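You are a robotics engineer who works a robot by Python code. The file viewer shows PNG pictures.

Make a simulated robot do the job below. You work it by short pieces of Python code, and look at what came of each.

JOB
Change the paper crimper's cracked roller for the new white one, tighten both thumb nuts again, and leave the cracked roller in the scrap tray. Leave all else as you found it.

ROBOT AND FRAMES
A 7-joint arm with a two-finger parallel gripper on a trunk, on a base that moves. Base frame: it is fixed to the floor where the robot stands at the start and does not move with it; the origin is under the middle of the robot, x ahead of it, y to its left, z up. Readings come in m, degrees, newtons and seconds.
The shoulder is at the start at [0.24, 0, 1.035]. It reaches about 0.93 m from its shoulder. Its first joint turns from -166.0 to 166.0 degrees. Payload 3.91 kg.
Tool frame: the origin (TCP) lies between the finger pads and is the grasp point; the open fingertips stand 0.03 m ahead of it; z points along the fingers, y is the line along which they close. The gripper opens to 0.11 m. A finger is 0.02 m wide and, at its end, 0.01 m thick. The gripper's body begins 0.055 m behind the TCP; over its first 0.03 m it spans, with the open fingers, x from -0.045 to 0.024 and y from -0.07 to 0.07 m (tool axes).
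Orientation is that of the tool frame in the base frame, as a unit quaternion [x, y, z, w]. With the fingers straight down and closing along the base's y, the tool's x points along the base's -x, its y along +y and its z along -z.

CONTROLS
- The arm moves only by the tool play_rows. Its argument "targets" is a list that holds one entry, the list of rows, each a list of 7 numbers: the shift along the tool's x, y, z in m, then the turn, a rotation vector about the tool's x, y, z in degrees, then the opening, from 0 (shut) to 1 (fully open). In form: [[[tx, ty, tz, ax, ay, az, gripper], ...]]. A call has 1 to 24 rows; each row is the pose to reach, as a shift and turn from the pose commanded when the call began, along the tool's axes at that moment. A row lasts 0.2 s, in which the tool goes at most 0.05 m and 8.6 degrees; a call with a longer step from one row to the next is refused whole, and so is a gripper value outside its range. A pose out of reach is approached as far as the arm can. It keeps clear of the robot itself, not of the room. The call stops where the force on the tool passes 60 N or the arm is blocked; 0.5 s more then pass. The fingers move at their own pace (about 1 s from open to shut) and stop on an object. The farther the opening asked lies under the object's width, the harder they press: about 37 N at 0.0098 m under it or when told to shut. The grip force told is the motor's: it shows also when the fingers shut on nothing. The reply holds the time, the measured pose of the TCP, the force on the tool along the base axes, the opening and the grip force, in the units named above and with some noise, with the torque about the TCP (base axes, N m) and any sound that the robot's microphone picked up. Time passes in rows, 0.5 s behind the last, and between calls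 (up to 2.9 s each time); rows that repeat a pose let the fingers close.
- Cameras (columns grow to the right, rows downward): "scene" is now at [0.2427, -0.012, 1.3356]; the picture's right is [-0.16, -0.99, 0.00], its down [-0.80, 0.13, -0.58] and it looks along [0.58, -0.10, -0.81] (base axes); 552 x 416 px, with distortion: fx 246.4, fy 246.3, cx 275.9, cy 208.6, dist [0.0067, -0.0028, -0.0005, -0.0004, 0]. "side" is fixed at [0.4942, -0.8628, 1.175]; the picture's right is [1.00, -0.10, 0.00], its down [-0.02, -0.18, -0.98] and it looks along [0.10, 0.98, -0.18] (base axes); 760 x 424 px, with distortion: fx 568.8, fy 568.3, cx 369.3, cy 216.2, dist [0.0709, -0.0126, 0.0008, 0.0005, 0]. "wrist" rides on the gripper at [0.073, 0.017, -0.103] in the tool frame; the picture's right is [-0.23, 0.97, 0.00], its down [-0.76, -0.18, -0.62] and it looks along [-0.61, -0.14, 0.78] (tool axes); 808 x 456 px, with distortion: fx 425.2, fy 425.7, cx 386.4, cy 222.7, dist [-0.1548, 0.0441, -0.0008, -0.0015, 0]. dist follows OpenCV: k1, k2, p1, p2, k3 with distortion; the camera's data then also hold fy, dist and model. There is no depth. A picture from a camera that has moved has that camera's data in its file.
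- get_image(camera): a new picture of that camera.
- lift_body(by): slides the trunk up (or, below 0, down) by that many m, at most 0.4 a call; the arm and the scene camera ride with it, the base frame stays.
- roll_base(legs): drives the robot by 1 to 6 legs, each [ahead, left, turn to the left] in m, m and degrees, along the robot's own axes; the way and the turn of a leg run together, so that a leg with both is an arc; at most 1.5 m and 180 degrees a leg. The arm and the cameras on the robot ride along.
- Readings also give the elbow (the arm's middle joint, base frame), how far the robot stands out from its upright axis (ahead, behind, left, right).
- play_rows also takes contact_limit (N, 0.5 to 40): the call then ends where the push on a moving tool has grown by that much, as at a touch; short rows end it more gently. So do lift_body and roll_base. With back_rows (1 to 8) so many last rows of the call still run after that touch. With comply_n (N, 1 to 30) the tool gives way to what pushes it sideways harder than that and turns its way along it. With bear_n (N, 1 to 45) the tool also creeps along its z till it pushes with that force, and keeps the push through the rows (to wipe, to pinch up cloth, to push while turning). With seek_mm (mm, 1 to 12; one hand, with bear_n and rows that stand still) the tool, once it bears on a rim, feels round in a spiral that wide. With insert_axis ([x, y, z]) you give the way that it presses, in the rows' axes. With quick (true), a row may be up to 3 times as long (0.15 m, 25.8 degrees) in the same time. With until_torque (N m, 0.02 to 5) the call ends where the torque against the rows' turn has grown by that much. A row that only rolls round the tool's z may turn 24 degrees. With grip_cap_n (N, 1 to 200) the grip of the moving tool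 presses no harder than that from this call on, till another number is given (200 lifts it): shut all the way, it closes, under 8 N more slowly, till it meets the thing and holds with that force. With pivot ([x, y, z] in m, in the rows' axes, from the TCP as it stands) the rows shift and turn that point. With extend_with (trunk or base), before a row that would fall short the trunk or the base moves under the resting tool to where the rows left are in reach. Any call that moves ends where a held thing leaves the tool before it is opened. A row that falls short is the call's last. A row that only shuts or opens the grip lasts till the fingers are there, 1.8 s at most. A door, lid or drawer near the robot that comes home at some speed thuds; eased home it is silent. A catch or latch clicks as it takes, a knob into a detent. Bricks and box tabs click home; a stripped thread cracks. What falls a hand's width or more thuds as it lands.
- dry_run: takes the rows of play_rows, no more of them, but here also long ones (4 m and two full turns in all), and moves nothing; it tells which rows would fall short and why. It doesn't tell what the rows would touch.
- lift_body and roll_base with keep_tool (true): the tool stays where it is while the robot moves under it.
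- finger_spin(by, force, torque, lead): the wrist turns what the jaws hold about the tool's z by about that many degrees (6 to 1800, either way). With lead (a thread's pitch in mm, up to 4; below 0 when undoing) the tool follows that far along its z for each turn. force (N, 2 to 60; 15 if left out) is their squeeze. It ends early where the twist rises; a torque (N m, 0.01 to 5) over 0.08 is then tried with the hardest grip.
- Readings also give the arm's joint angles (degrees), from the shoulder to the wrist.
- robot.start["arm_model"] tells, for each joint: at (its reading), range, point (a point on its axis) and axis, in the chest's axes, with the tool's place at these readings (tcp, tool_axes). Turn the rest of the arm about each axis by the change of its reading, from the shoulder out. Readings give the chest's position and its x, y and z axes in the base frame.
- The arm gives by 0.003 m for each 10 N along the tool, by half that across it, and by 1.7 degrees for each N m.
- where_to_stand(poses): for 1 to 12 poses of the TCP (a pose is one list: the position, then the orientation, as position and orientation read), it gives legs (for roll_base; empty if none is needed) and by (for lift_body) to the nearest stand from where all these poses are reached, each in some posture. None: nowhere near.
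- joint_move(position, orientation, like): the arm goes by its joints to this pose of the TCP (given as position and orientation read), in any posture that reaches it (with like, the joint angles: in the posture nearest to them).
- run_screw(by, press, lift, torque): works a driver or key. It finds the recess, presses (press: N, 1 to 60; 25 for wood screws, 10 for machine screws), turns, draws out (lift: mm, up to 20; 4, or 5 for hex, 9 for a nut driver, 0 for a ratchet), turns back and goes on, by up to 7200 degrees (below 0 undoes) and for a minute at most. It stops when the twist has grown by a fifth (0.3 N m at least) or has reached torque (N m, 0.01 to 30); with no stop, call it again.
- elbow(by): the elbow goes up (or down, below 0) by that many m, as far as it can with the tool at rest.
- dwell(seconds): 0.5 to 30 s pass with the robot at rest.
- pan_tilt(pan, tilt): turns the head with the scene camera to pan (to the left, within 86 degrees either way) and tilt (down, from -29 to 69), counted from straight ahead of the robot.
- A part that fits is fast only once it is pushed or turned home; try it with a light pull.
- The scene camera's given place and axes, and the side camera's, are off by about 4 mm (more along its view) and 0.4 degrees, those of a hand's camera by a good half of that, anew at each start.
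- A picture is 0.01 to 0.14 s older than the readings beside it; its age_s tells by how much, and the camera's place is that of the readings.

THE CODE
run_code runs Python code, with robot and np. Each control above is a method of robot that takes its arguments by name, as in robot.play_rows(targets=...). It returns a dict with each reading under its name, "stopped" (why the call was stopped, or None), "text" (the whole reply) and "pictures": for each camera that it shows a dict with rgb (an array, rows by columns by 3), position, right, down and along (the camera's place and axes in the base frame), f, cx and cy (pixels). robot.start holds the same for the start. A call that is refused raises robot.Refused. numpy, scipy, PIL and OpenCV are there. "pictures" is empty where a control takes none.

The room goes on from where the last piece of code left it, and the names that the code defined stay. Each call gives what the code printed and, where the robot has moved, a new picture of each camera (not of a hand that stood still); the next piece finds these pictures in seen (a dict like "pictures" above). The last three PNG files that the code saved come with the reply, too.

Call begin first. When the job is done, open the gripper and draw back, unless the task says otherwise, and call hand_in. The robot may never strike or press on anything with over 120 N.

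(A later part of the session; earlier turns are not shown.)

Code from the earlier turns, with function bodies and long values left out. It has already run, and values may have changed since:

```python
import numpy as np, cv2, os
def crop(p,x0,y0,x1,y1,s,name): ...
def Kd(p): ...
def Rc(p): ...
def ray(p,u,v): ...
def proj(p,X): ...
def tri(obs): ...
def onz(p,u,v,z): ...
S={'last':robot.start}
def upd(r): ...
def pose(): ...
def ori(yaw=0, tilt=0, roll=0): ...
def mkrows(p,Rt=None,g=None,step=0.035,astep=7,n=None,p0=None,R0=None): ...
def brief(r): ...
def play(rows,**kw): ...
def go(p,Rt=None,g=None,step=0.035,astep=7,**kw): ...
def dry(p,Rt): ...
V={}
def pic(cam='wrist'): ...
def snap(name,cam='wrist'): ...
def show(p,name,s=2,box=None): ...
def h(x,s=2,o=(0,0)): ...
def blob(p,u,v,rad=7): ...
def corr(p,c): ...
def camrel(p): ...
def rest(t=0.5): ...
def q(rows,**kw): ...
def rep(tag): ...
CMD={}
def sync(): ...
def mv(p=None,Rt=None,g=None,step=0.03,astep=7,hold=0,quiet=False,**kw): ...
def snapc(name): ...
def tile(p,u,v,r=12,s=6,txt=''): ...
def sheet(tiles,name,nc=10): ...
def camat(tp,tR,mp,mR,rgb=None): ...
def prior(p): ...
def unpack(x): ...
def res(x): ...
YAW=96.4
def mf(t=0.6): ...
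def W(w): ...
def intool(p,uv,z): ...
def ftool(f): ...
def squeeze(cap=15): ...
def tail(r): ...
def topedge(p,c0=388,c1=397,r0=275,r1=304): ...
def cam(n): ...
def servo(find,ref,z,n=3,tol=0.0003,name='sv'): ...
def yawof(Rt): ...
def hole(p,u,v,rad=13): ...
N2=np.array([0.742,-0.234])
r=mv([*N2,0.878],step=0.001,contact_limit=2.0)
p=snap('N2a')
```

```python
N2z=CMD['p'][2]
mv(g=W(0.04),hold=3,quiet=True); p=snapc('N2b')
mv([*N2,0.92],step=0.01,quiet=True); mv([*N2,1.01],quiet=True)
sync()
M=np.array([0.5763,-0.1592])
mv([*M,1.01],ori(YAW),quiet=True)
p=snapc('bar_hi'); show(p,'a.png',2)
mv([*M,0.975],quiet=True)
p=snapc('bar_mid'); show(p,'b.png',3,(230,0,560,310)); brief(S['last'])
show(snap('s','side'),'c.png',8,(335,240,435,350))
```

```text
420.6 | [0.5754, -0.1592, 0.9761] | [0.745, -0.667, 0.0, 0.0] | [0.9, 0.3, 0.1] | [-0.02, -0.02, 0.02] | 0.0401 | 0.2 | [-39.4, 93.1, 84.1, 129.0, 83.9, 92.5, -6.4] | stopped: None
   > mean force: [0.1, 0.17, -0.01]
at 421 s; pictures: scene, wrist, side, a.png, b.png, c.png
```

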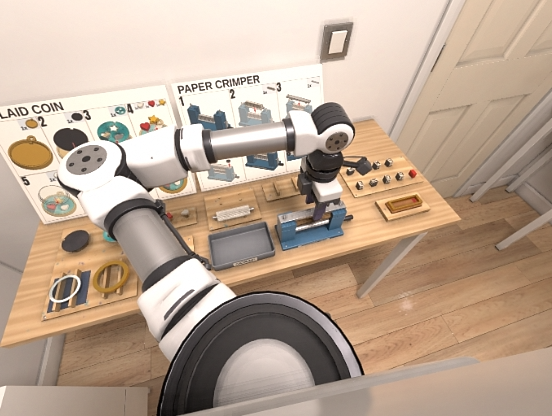

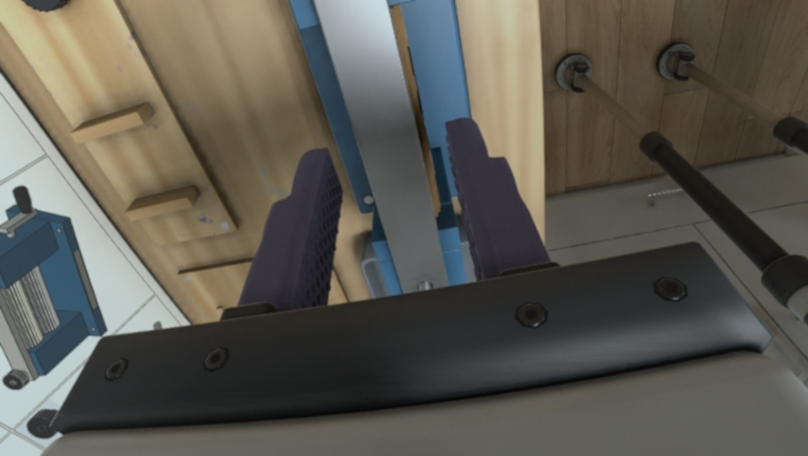

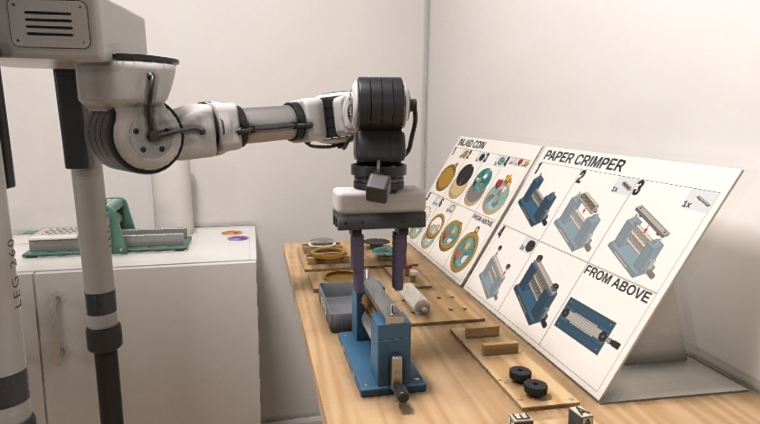

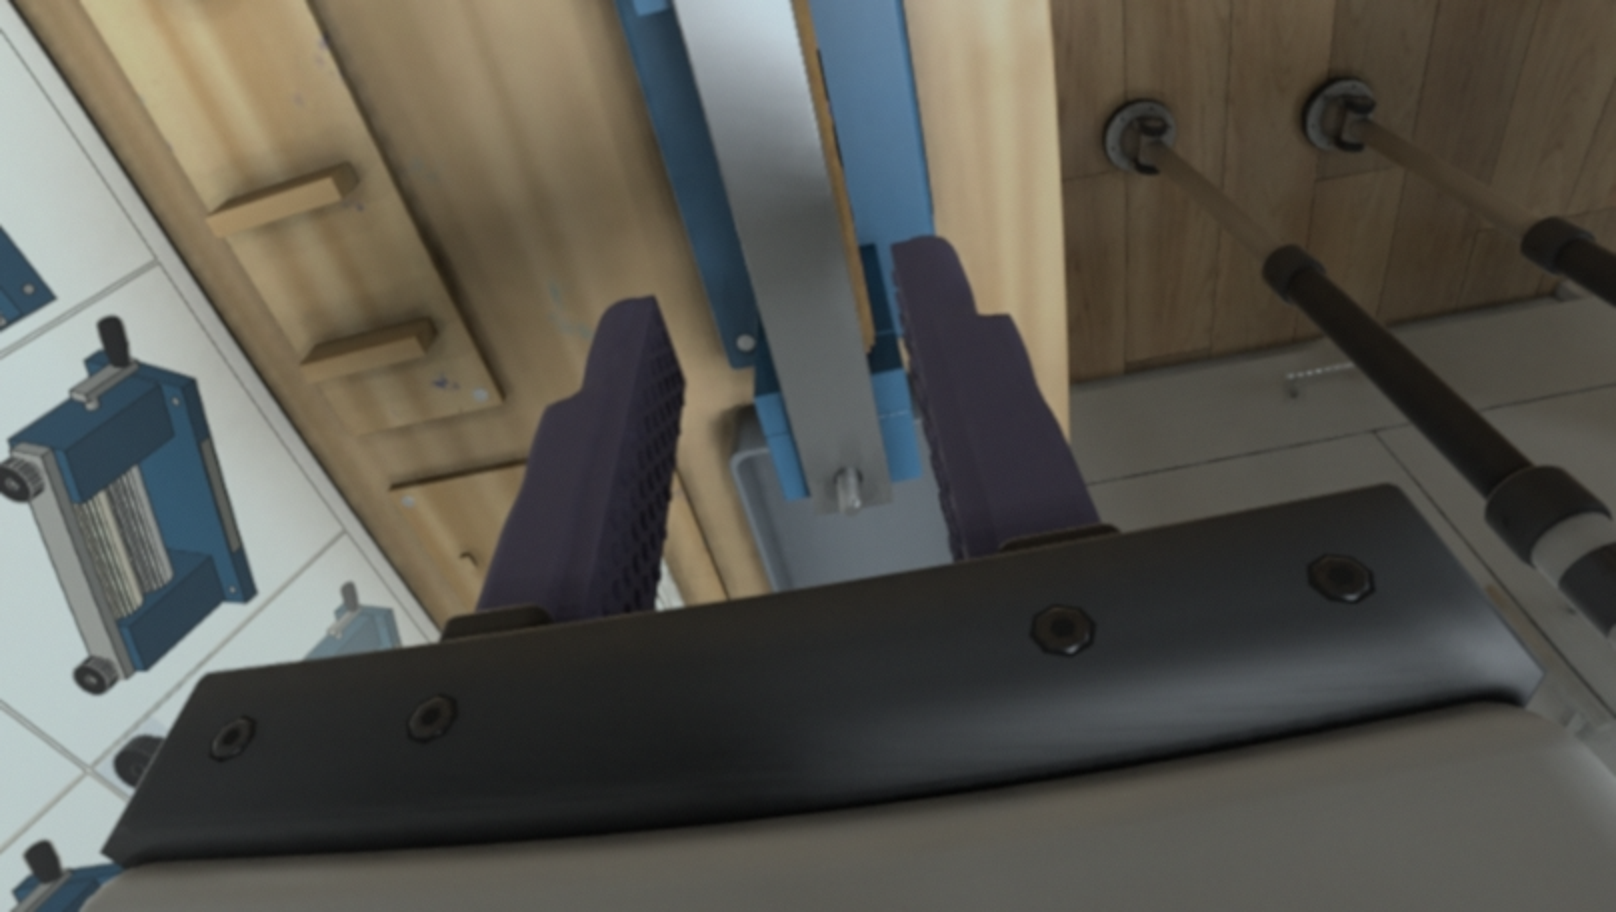

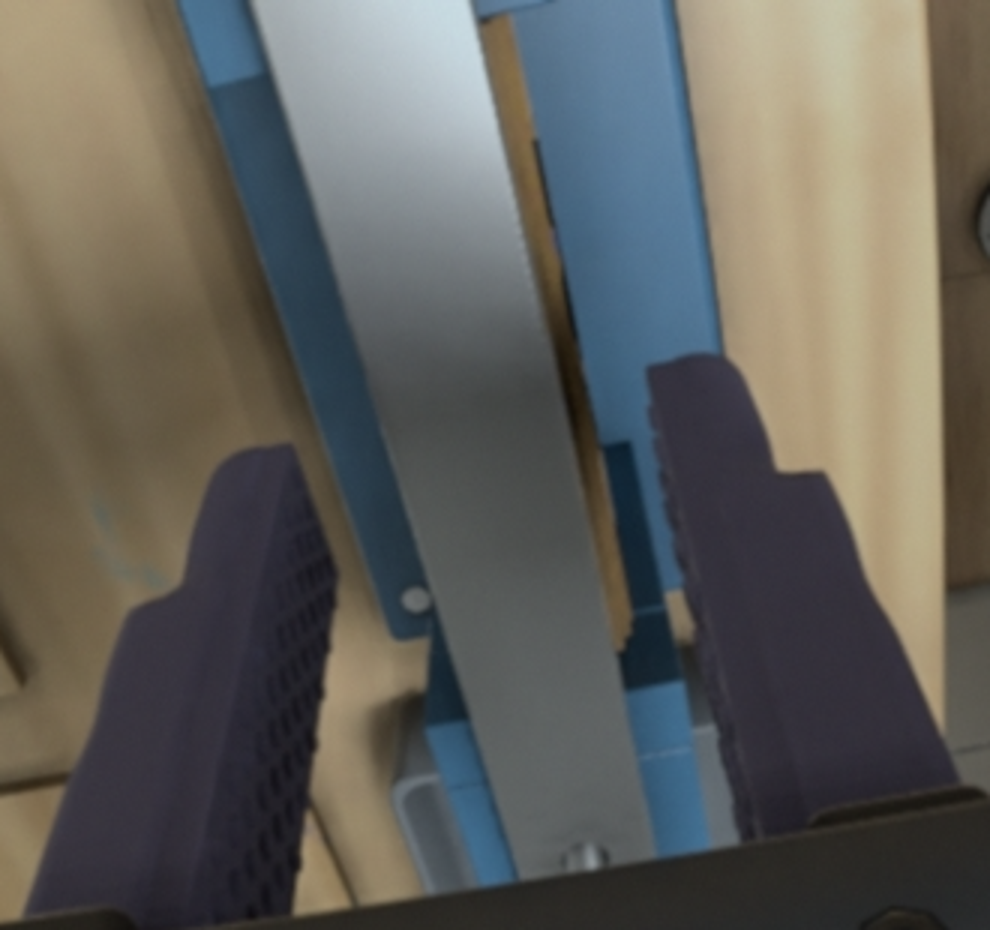

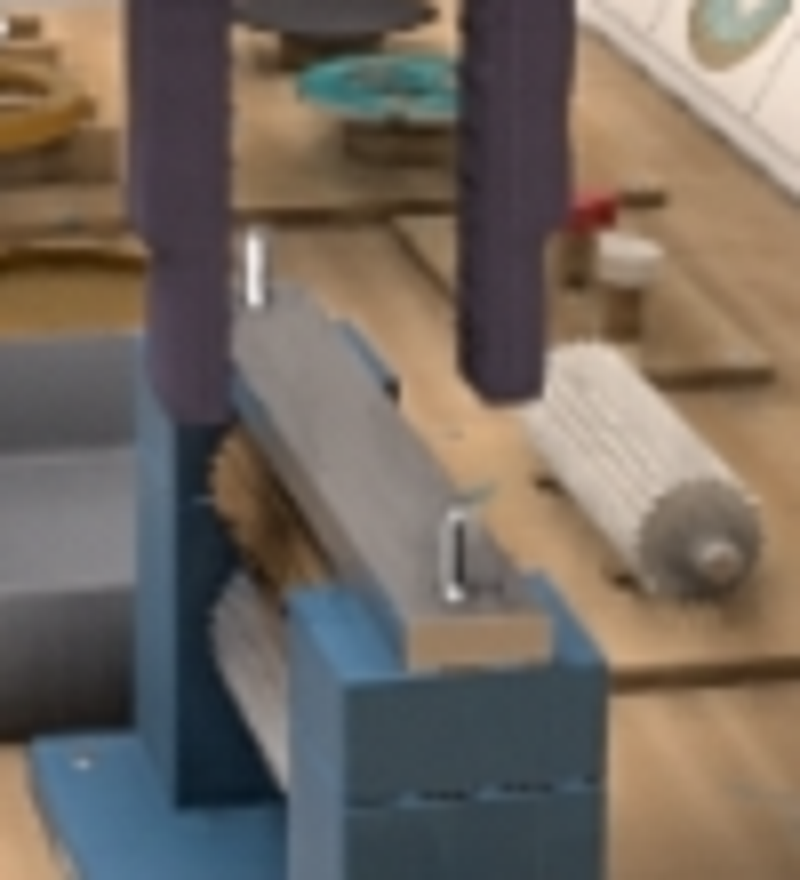

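```python
p=V['bar_mid']
Lp=np.array([intool(p,h(x,3,(230,0)),0.038) for x in [(252,0),(365,370),(515,878)]]); Rp=np.array([intool(p,h(x,3,(230,0)),0.038) for x in [(472,0),(560,370),(655,855)]])
print(Lp*1000,Rp*1000)
for P_ in (Lp,Rp): c=np.polyfit(P_[:,0],P_[:,1],1); print(np.degrees(c[0]),c[1]*1000)
mv([*M,0.9595],step=0.003,contact_limit=4)
p=snapc('bar_open'); 
f=squeeze(12); p=snapc('bar_g'); show(p,'b.png',3,(230,0,560,310))
show(snap('bar_gs','side'),'c.png',8,(335,240,435,350))
```

```text
[[ 56.0476 -11.082   38.    ]
 [ 12.8456 -11.2245  38.    ]
 [-78.6891 -12.3593  38.    ]] [[ 50.6224  10.8712  38.    ]
 [  7.4871  11.5175  38.    ]
 [-78.6711  10.7064  38.    ]]
0.5692108609007084 -11.522818594097625
0.13952768853313507 11.048397972525347
422.1 | [0.5751, -0.1597, 0.9616] | [0.745, -0.667, 0.0, 0.001] | [0.6, -0.4, -0.2] | [0.02, -0.03, -0.01] | 0.0401 | 0.1 | [-39.4, 92.2, 86.1, 129.3, 85.9, 91.5, -6.4] | stopped: None
   > joints allow a turn about the tool's z of: [170.0, -170.0]
   reading-cmd mm [-1.2 -0.5  2.1] deg [-0.09  0.08 -0.08]
width 0.0217 grip 10.3 F tool [-0.36 -0.48  0.01] F base [ 0.44  0.41 -0.01] T [0.0, -0.05, 0.01] [0.5752, -0.1597, 0.9617]
at 427 s; pictures: scene, wrist, side, b.png, c.png
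```

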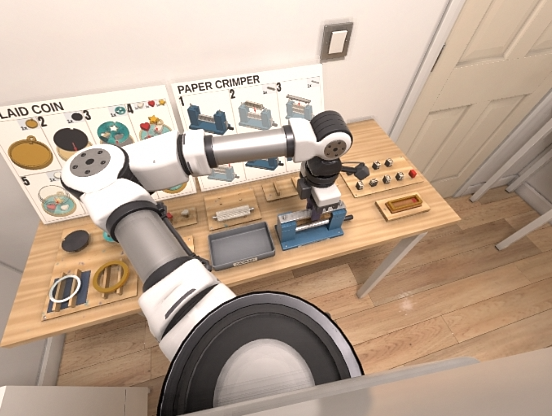

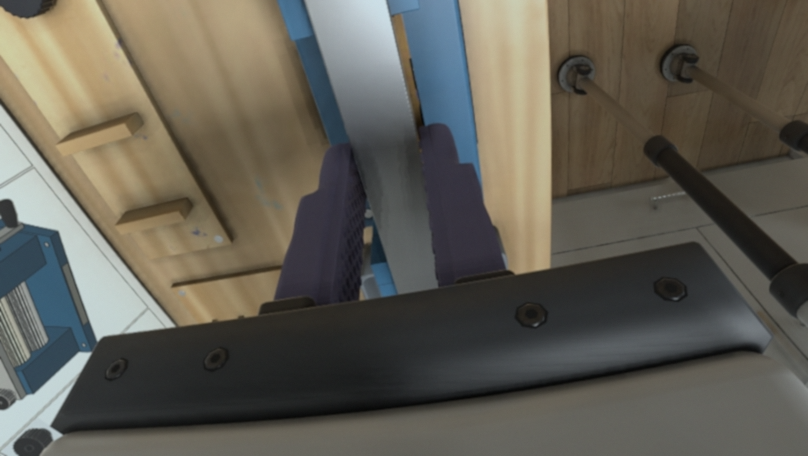

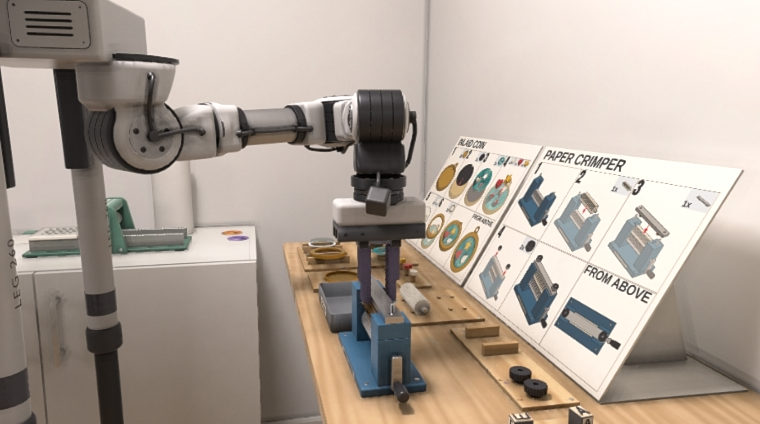

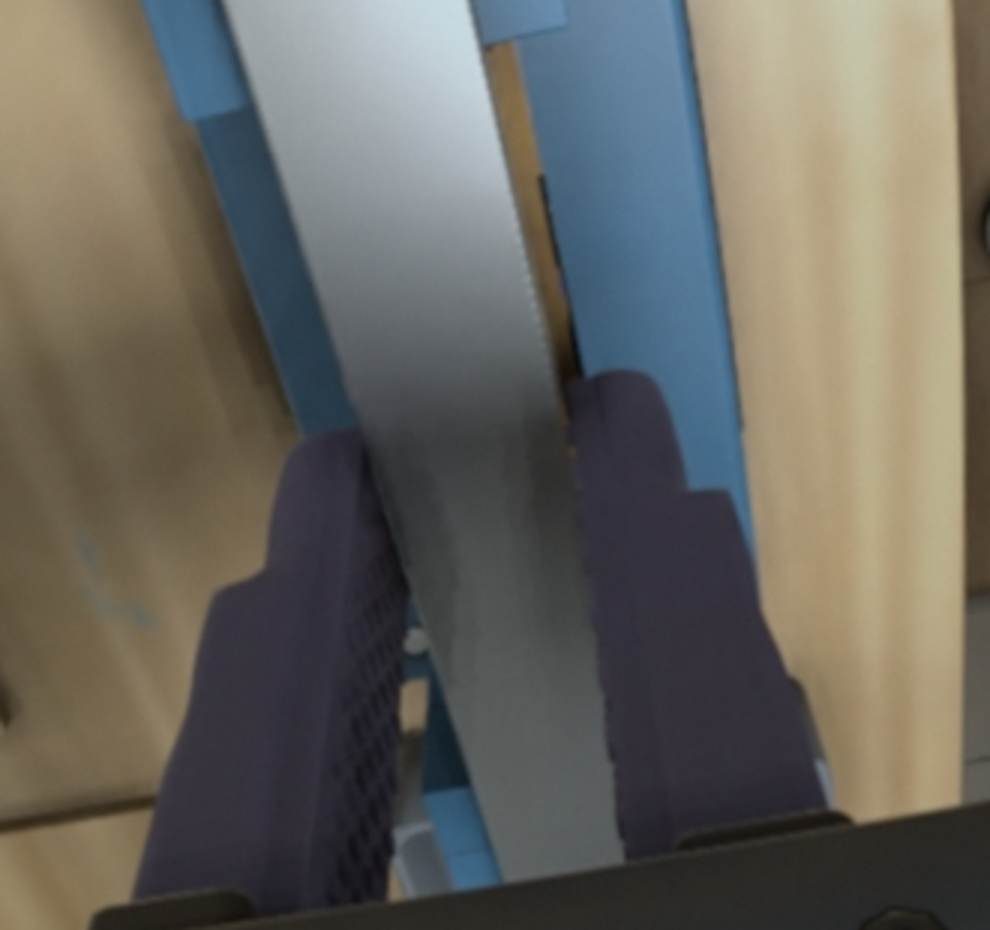

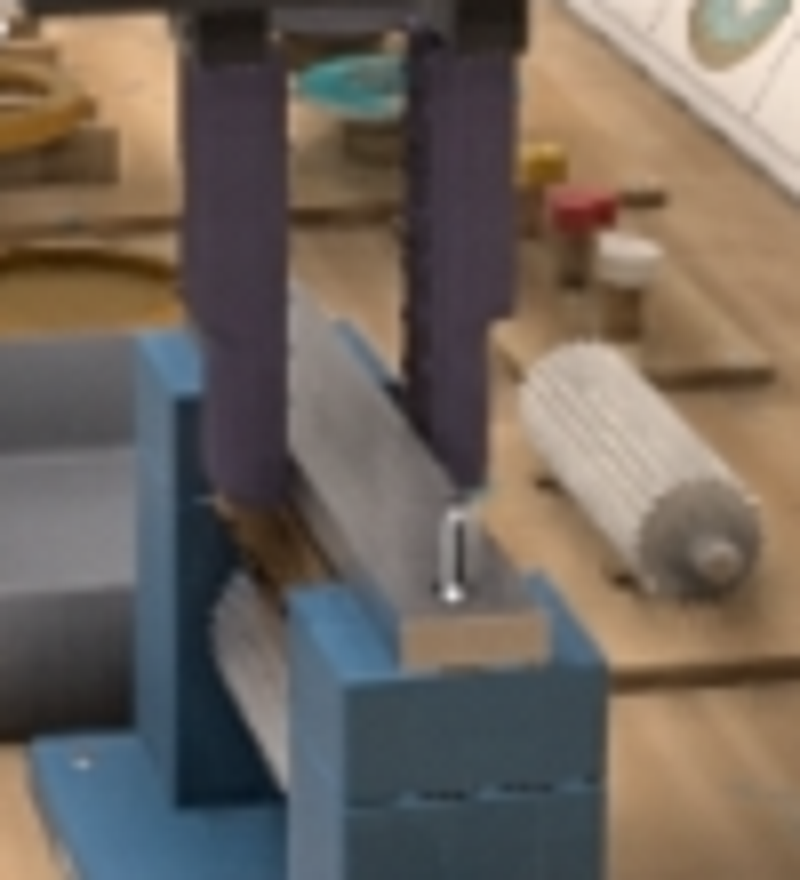

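```python
mv(g=0.0,hold=2,quiet=True,grip_cap_n=30)
BAR0=CMD['p'].copy(); BARR=CMD['R']
p=snapc('bar0'); snap('bar0s','side'); snap('bar0c','scene')
for dz in (3,8,14,20,26,32):
    r=mv(BAR0+[0,0,dz/1000],step=0.0015,contact_limit=8,quiet=True)
    f=mf(); print(dz,f,S['last']['wrist_torque'],S['last']['position'],S['last']['gripper_width'])
    snapc('bar%d'%dz); snap('bar%ds'%dz,'side'); snap('bar%dc'%dz,'scene')
    if r['stopped']: break
show(V['bar%d'%dz],'b.png',3,(230,0,560,310)); show(V['bar%ds'%dz],'c.png',8,(335,240,435,350))
```

```text
3 [-0.05  0.37 -2.37] [0.0, 0.01, -0.01] [0.5757, -0.1595, 0.9648] 0.0214
8 [-0.24  0.32 -2.36] [0.0, -0.02, -0.03] [0.5756, -0.1595, 0.9684] 0.0214
14 [-0.03  0.5  -1.97] [0.01, 0.0, 0.0] [0.5754, -0.16, 0.9741] 0.0214
20 [ 0.35  0.95 -1.79] [0.03, 0.04, -0.01] [0.5757, -0.1595, 0.9802] 0.0214
26 [-0.06  0.15 -2.62] [-0.01, 0.01, -0.04] [0.5753, -0.1605, 0.9869] 0.0214
32 [-0.19 -0.02 -2.17] [-0.01, 0.01, -0.01] [0.5763, -0.1588, 0.9932] 0.0214
at 442 s; pictures: scene, wrist, side, b.png, c.png
```

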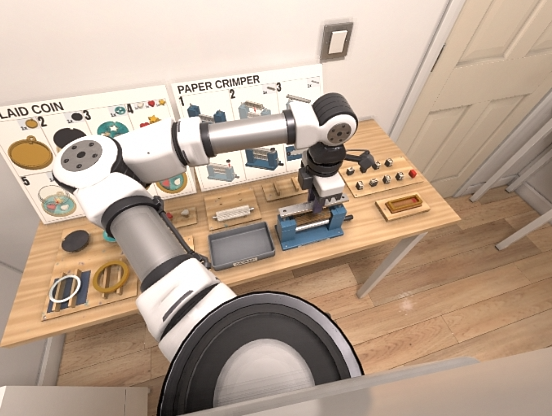

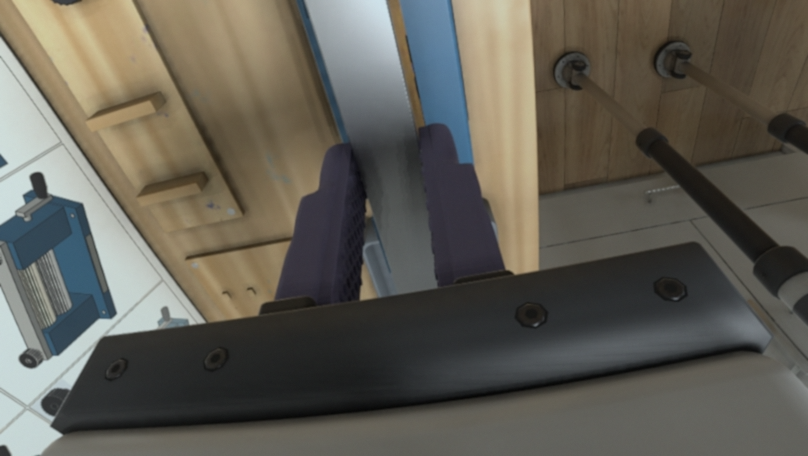

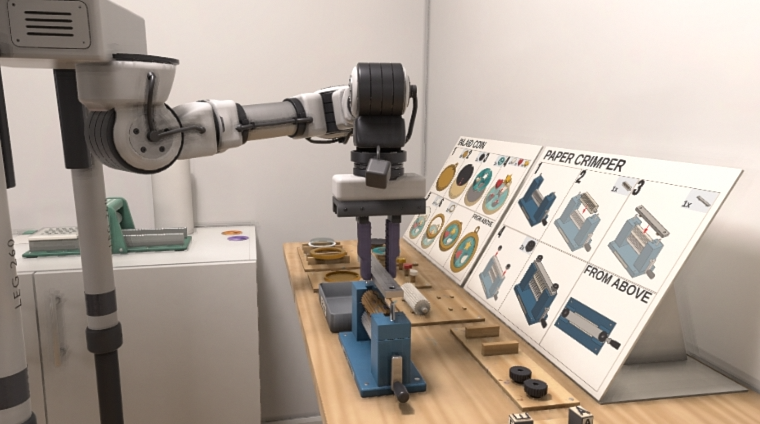

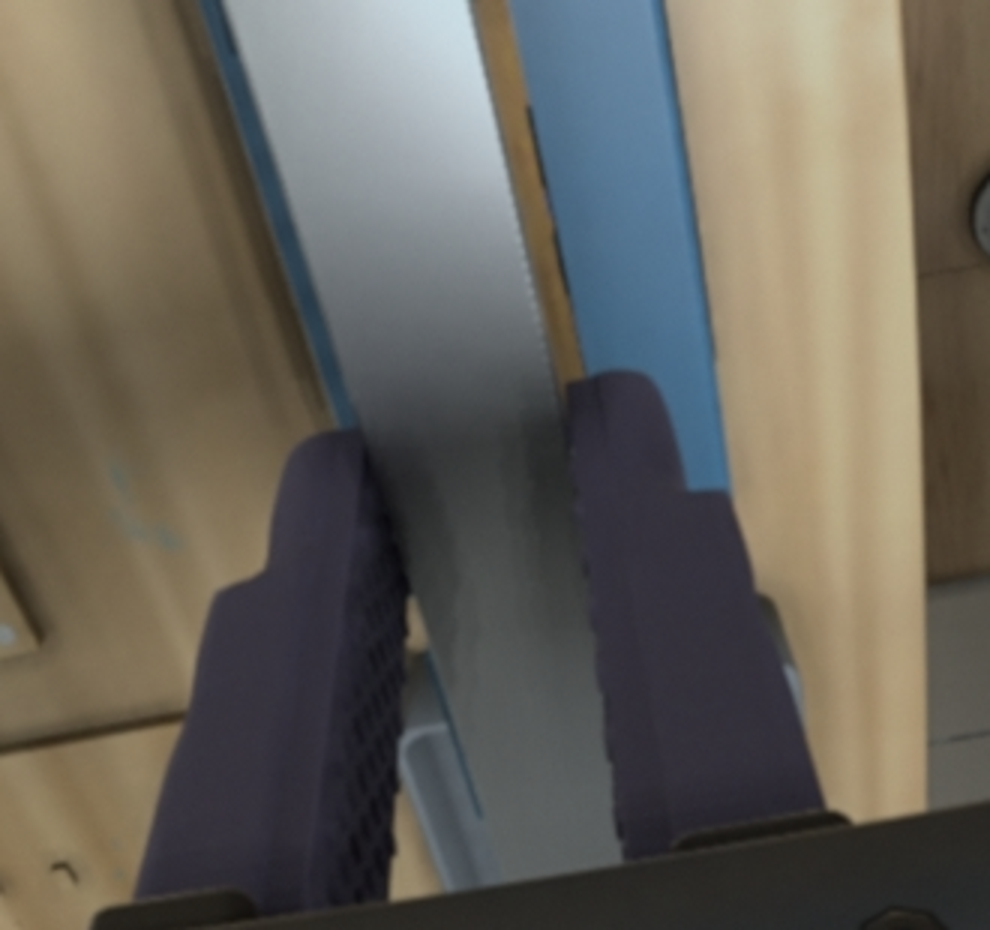

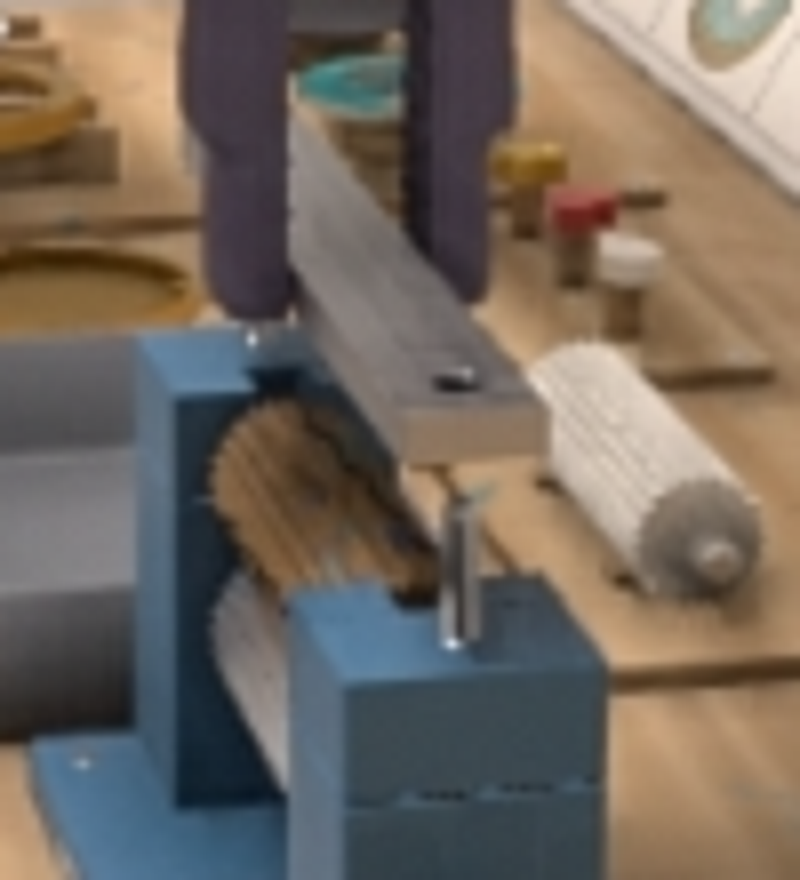

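```python
mv(BAR0+[0,0,0.06],quiet=True)
RB=np.array([0.7372,-0.1240])
mv([*RB,1.0195],step=0.02,quiet=True)
mv([*RB,0.915],step=0.02,quiet=True); p=snapc('rest_pre'); show(p,'a.png',2); show(snap('s','side'),'b.png',6,(430,280,600,424))
```

```text
at 447 s; pictures: scene, wrist, side, a.png, b.png
```

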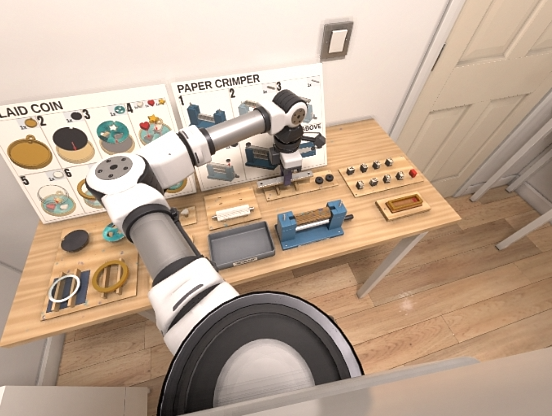

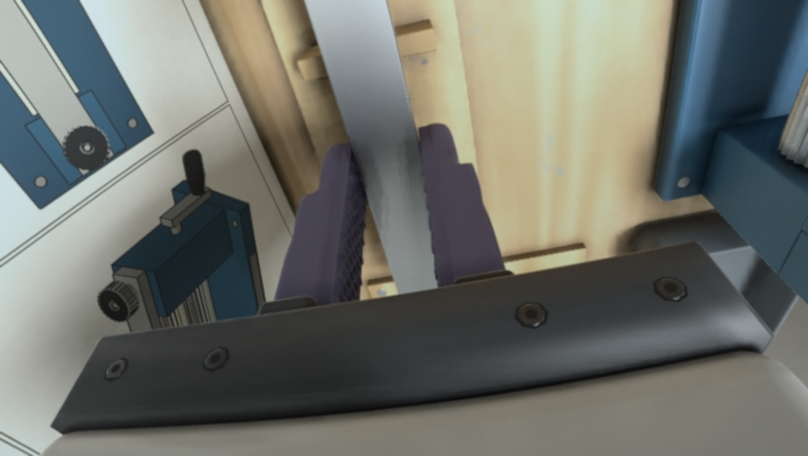

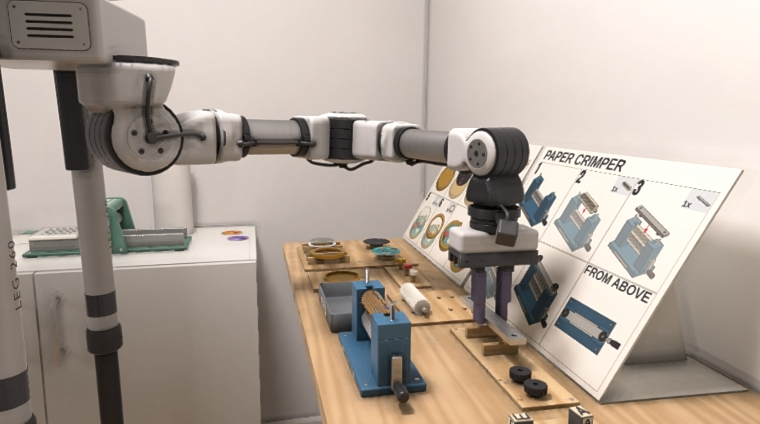

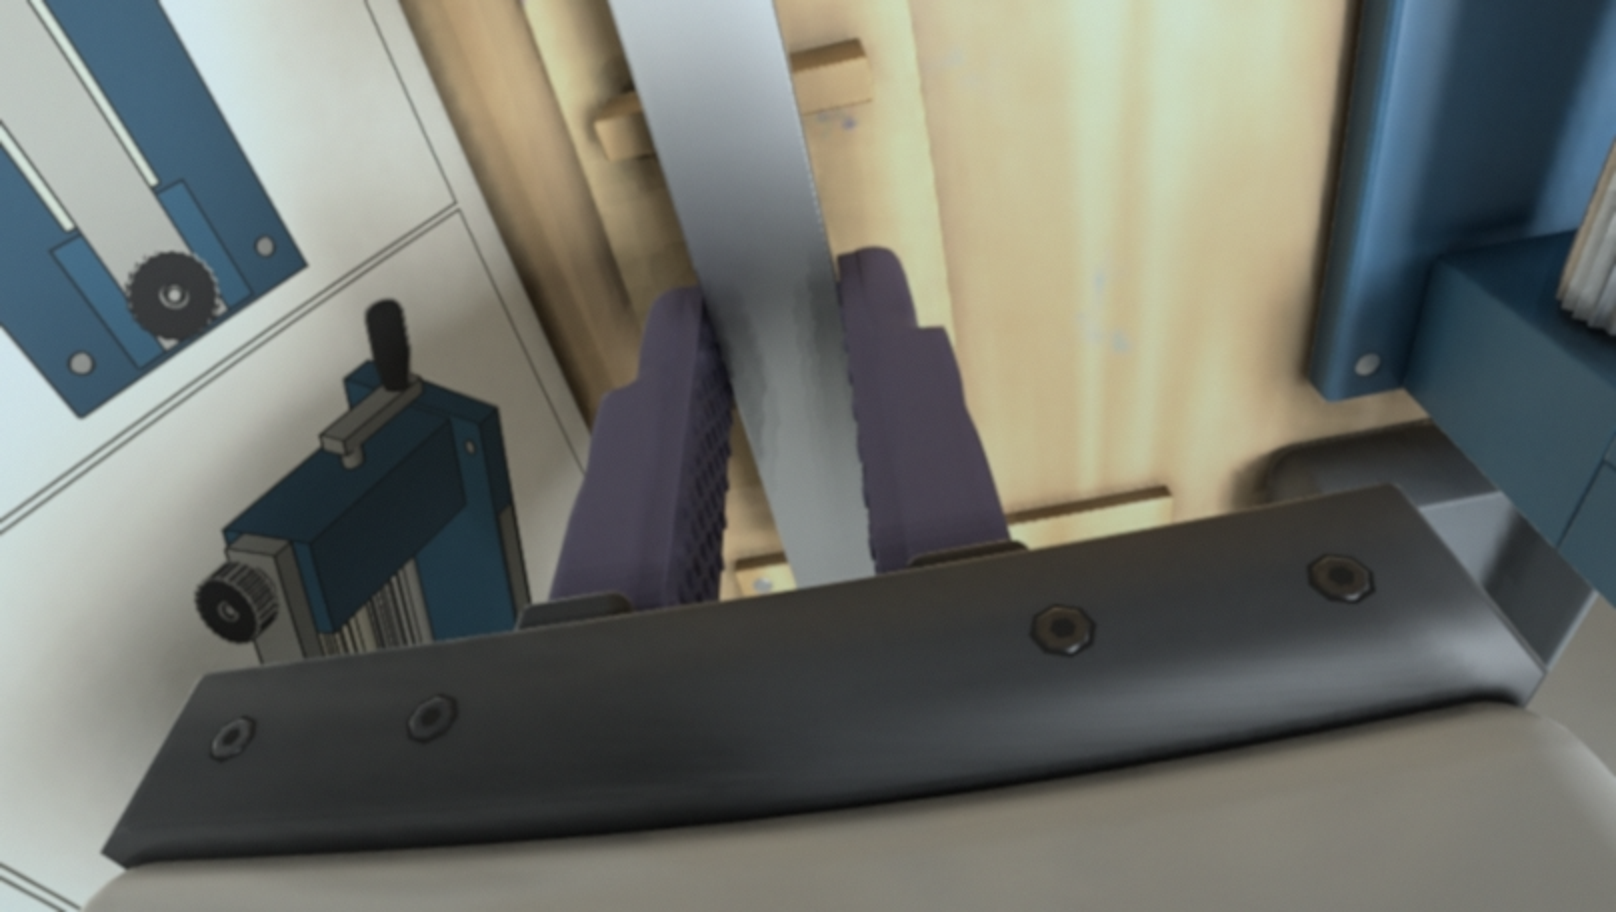

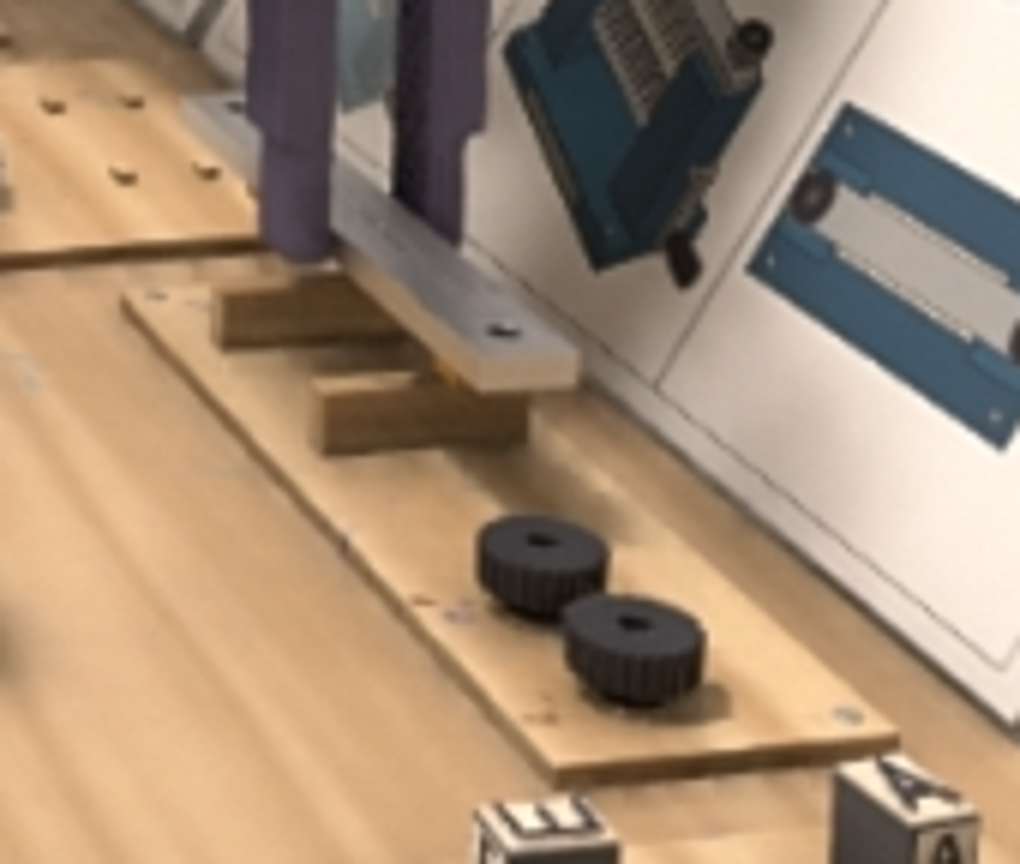

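```python
def lower_until(fz,zmin,dz=0.0006,verbose=True):
    while CMD['p'][2]>zmin:
        r=mv(CMD['p']-[0,0,dz],hold=3,quiet=True,contact_limit=12)
        f=mf(0.5)
        if verbose: print(round(CMD['p'][2],4),f,S['last']['wrist_torque'],S['last']['position'])
        if f[2]>fz or r['stopped']: return f
mv([*RB,0.898],step=0.002,contact_limit=3,quiet=True)
lower_until(-0.3,0.888)
RB3=CMD['p'].copy(); snapc('rest_g'); snap('rest_gs','side')
mv(g=W(0.04),hold=3,quiet=True); p=snapc('rest_o'); snap('rest_os','side')
show(p,'a.png',2); show(V['rest_os'],'b.png',6,(430,280,600,424))
```

```text
0.8974 [ 0.3  -0.18 -2.26] [0.02, -0.03, -0.02] [0.737, -0.1237, 0.8987]
0.8968 [-0.03 -0.12 -2.47] [0.0, 0.0, 0.02] [0.7356, -0.1233, 0.8983]
0.8962 [ 0.16  0.36 -2.49] [-0.01, 0.0, -0.03] [0.7356, -0.1233, 0.8983]
0.8956 [-0.3  -0.29 -2.14] [-0.02, -0.03, -0.01] [0.734, -0.1244, 0.8965]
0.895 [-0.19  0.14 -2.49] [0.01, -0.01, -0.01] [0.734, -0.1243, 0.8965]
0.8944 [ 0.42  0.02 -2.29] [0.0, -0.03, 0.01] [0.736, -0.1243, 0.8959]
0.8938 [ 0.18 -0.36 -2.14] [0.0, 0.01, 0.02] [0.7355, -0.1234, 0.8956]
0.8932 [-0.16  0.13 -0.16] [0.04, 0.03, 0.02] [0.7356, -0.1234, 0.8954]
at 464 s; pictures: scene, wrist, side, a.png, b.png
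```

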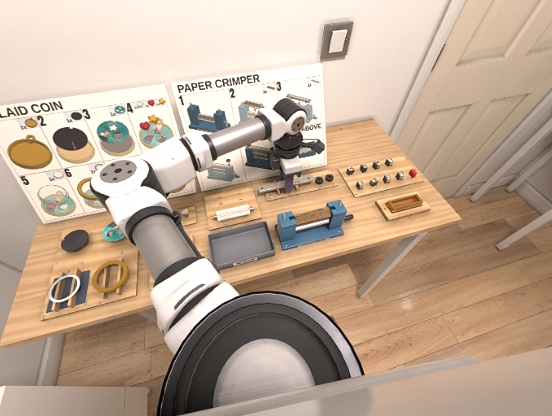

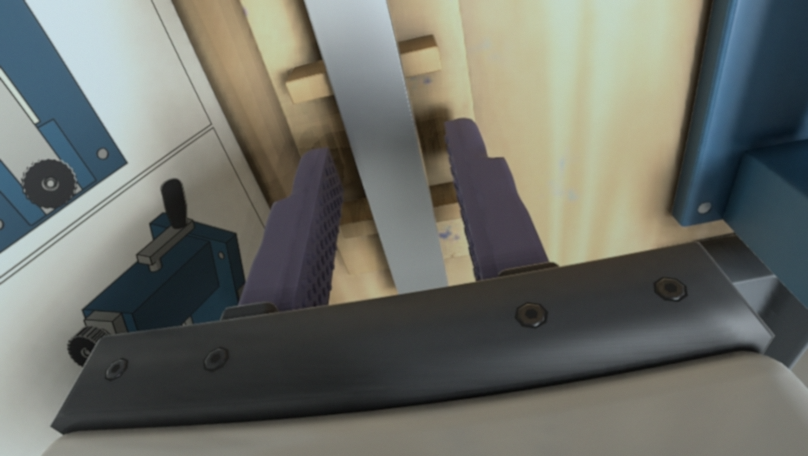

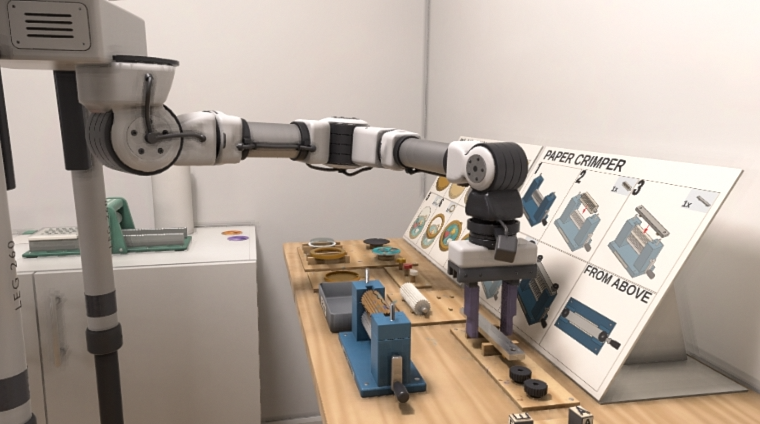

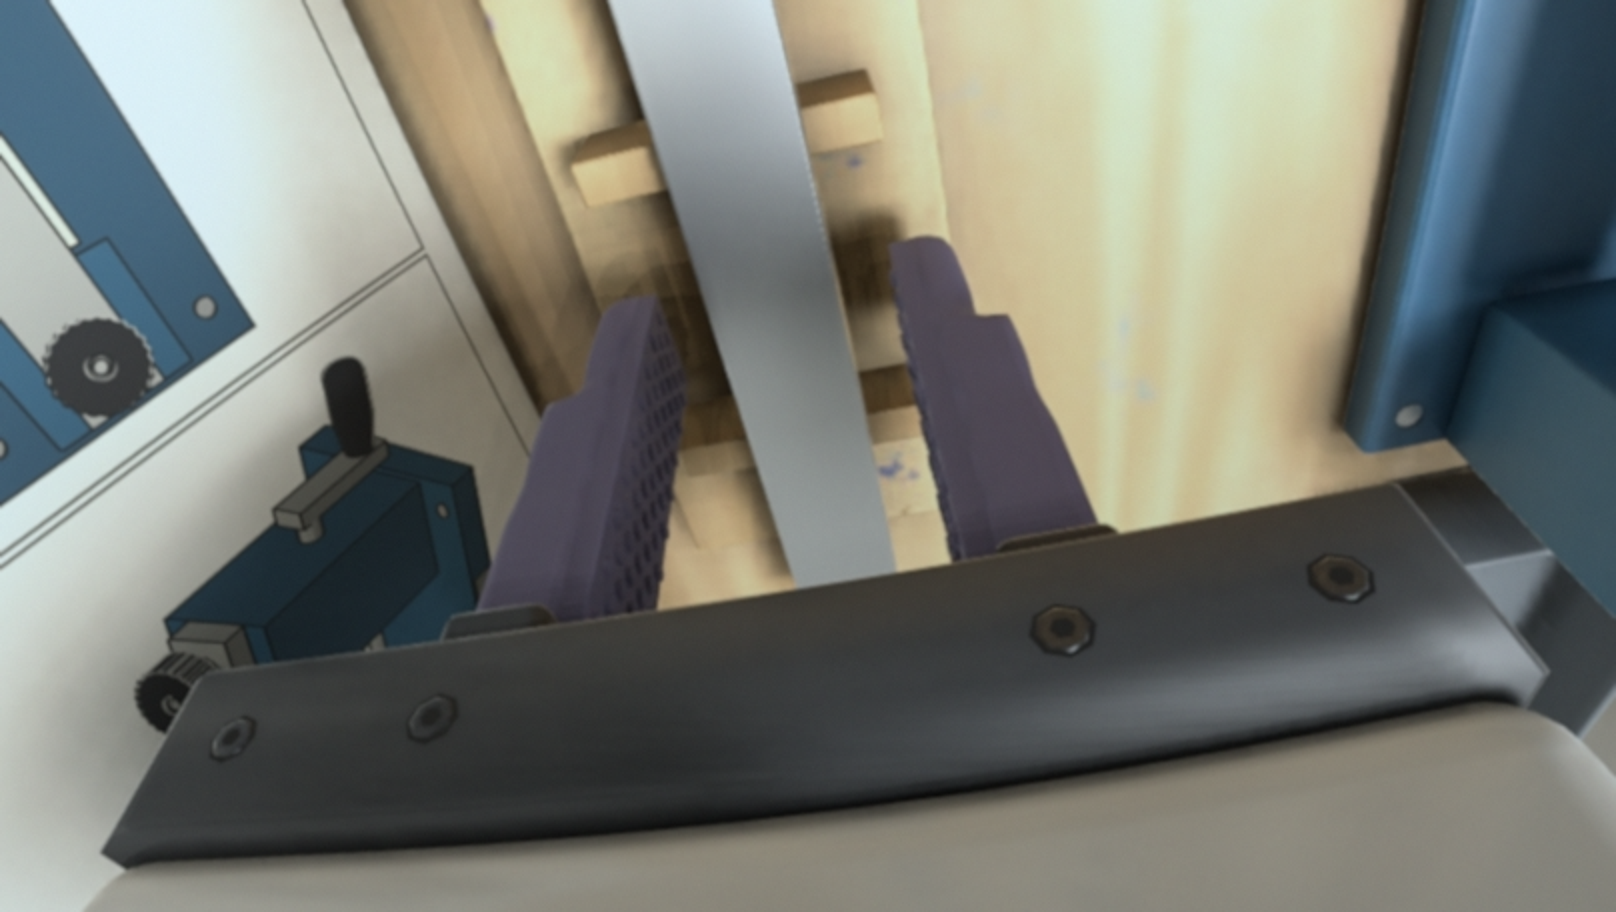

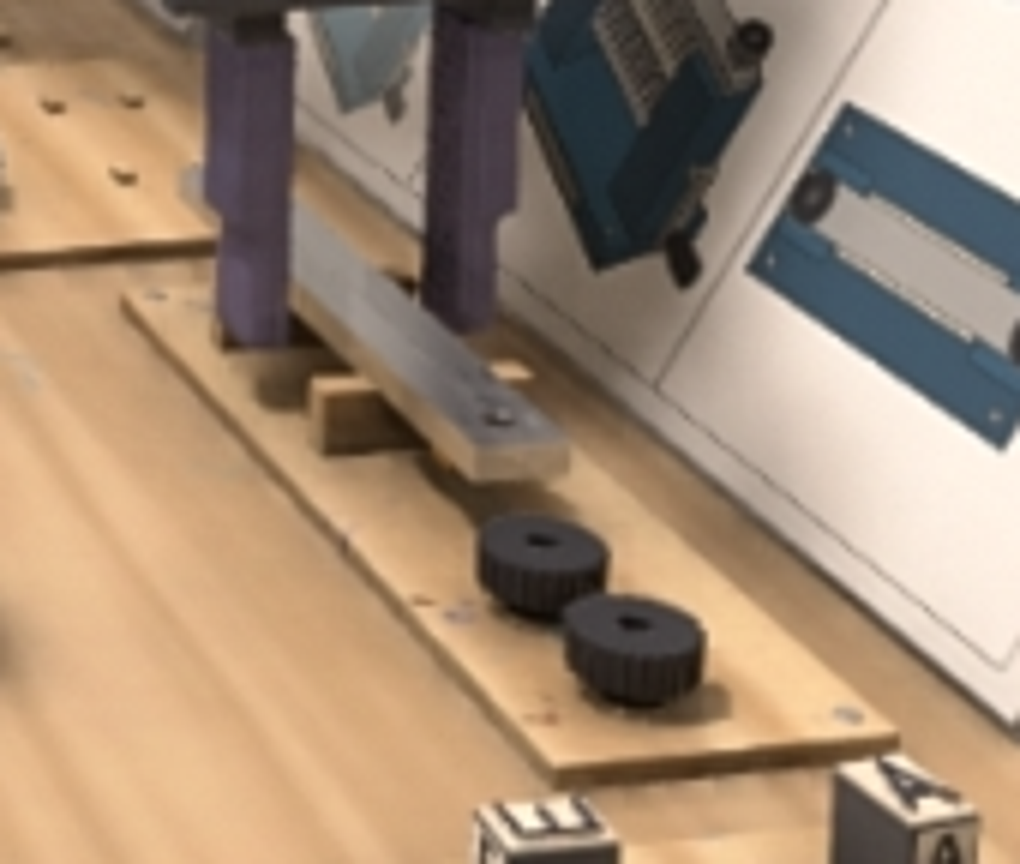

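```python
mv(RB3+[0,0,0.03],step=0.01,quiet=True); mv([*RB,1.01],quiet=True)
mv([0.60,-0.160,1.0],ori(YAW-90),g=1.0,quiet=True); 
mv([0.565,-0.168,0.995],quiet=True); p=snapc('r1'); show(p,'a.png',3,(130,0,680,260))
mv([*M,1.0],ori(YAW),quiet=True); mv([*(M+[0.002,-0.018]),0.99],quiet=True); p=snapc('r2'); show(p,'b.png',3.5,(230,0,560,310))
show(snap('r2s','side'),'c.png',8,(335,240,435,350))
```

```text
at 475 s; pictures: scene, wrist, side, a.png, b.png, c.png
```

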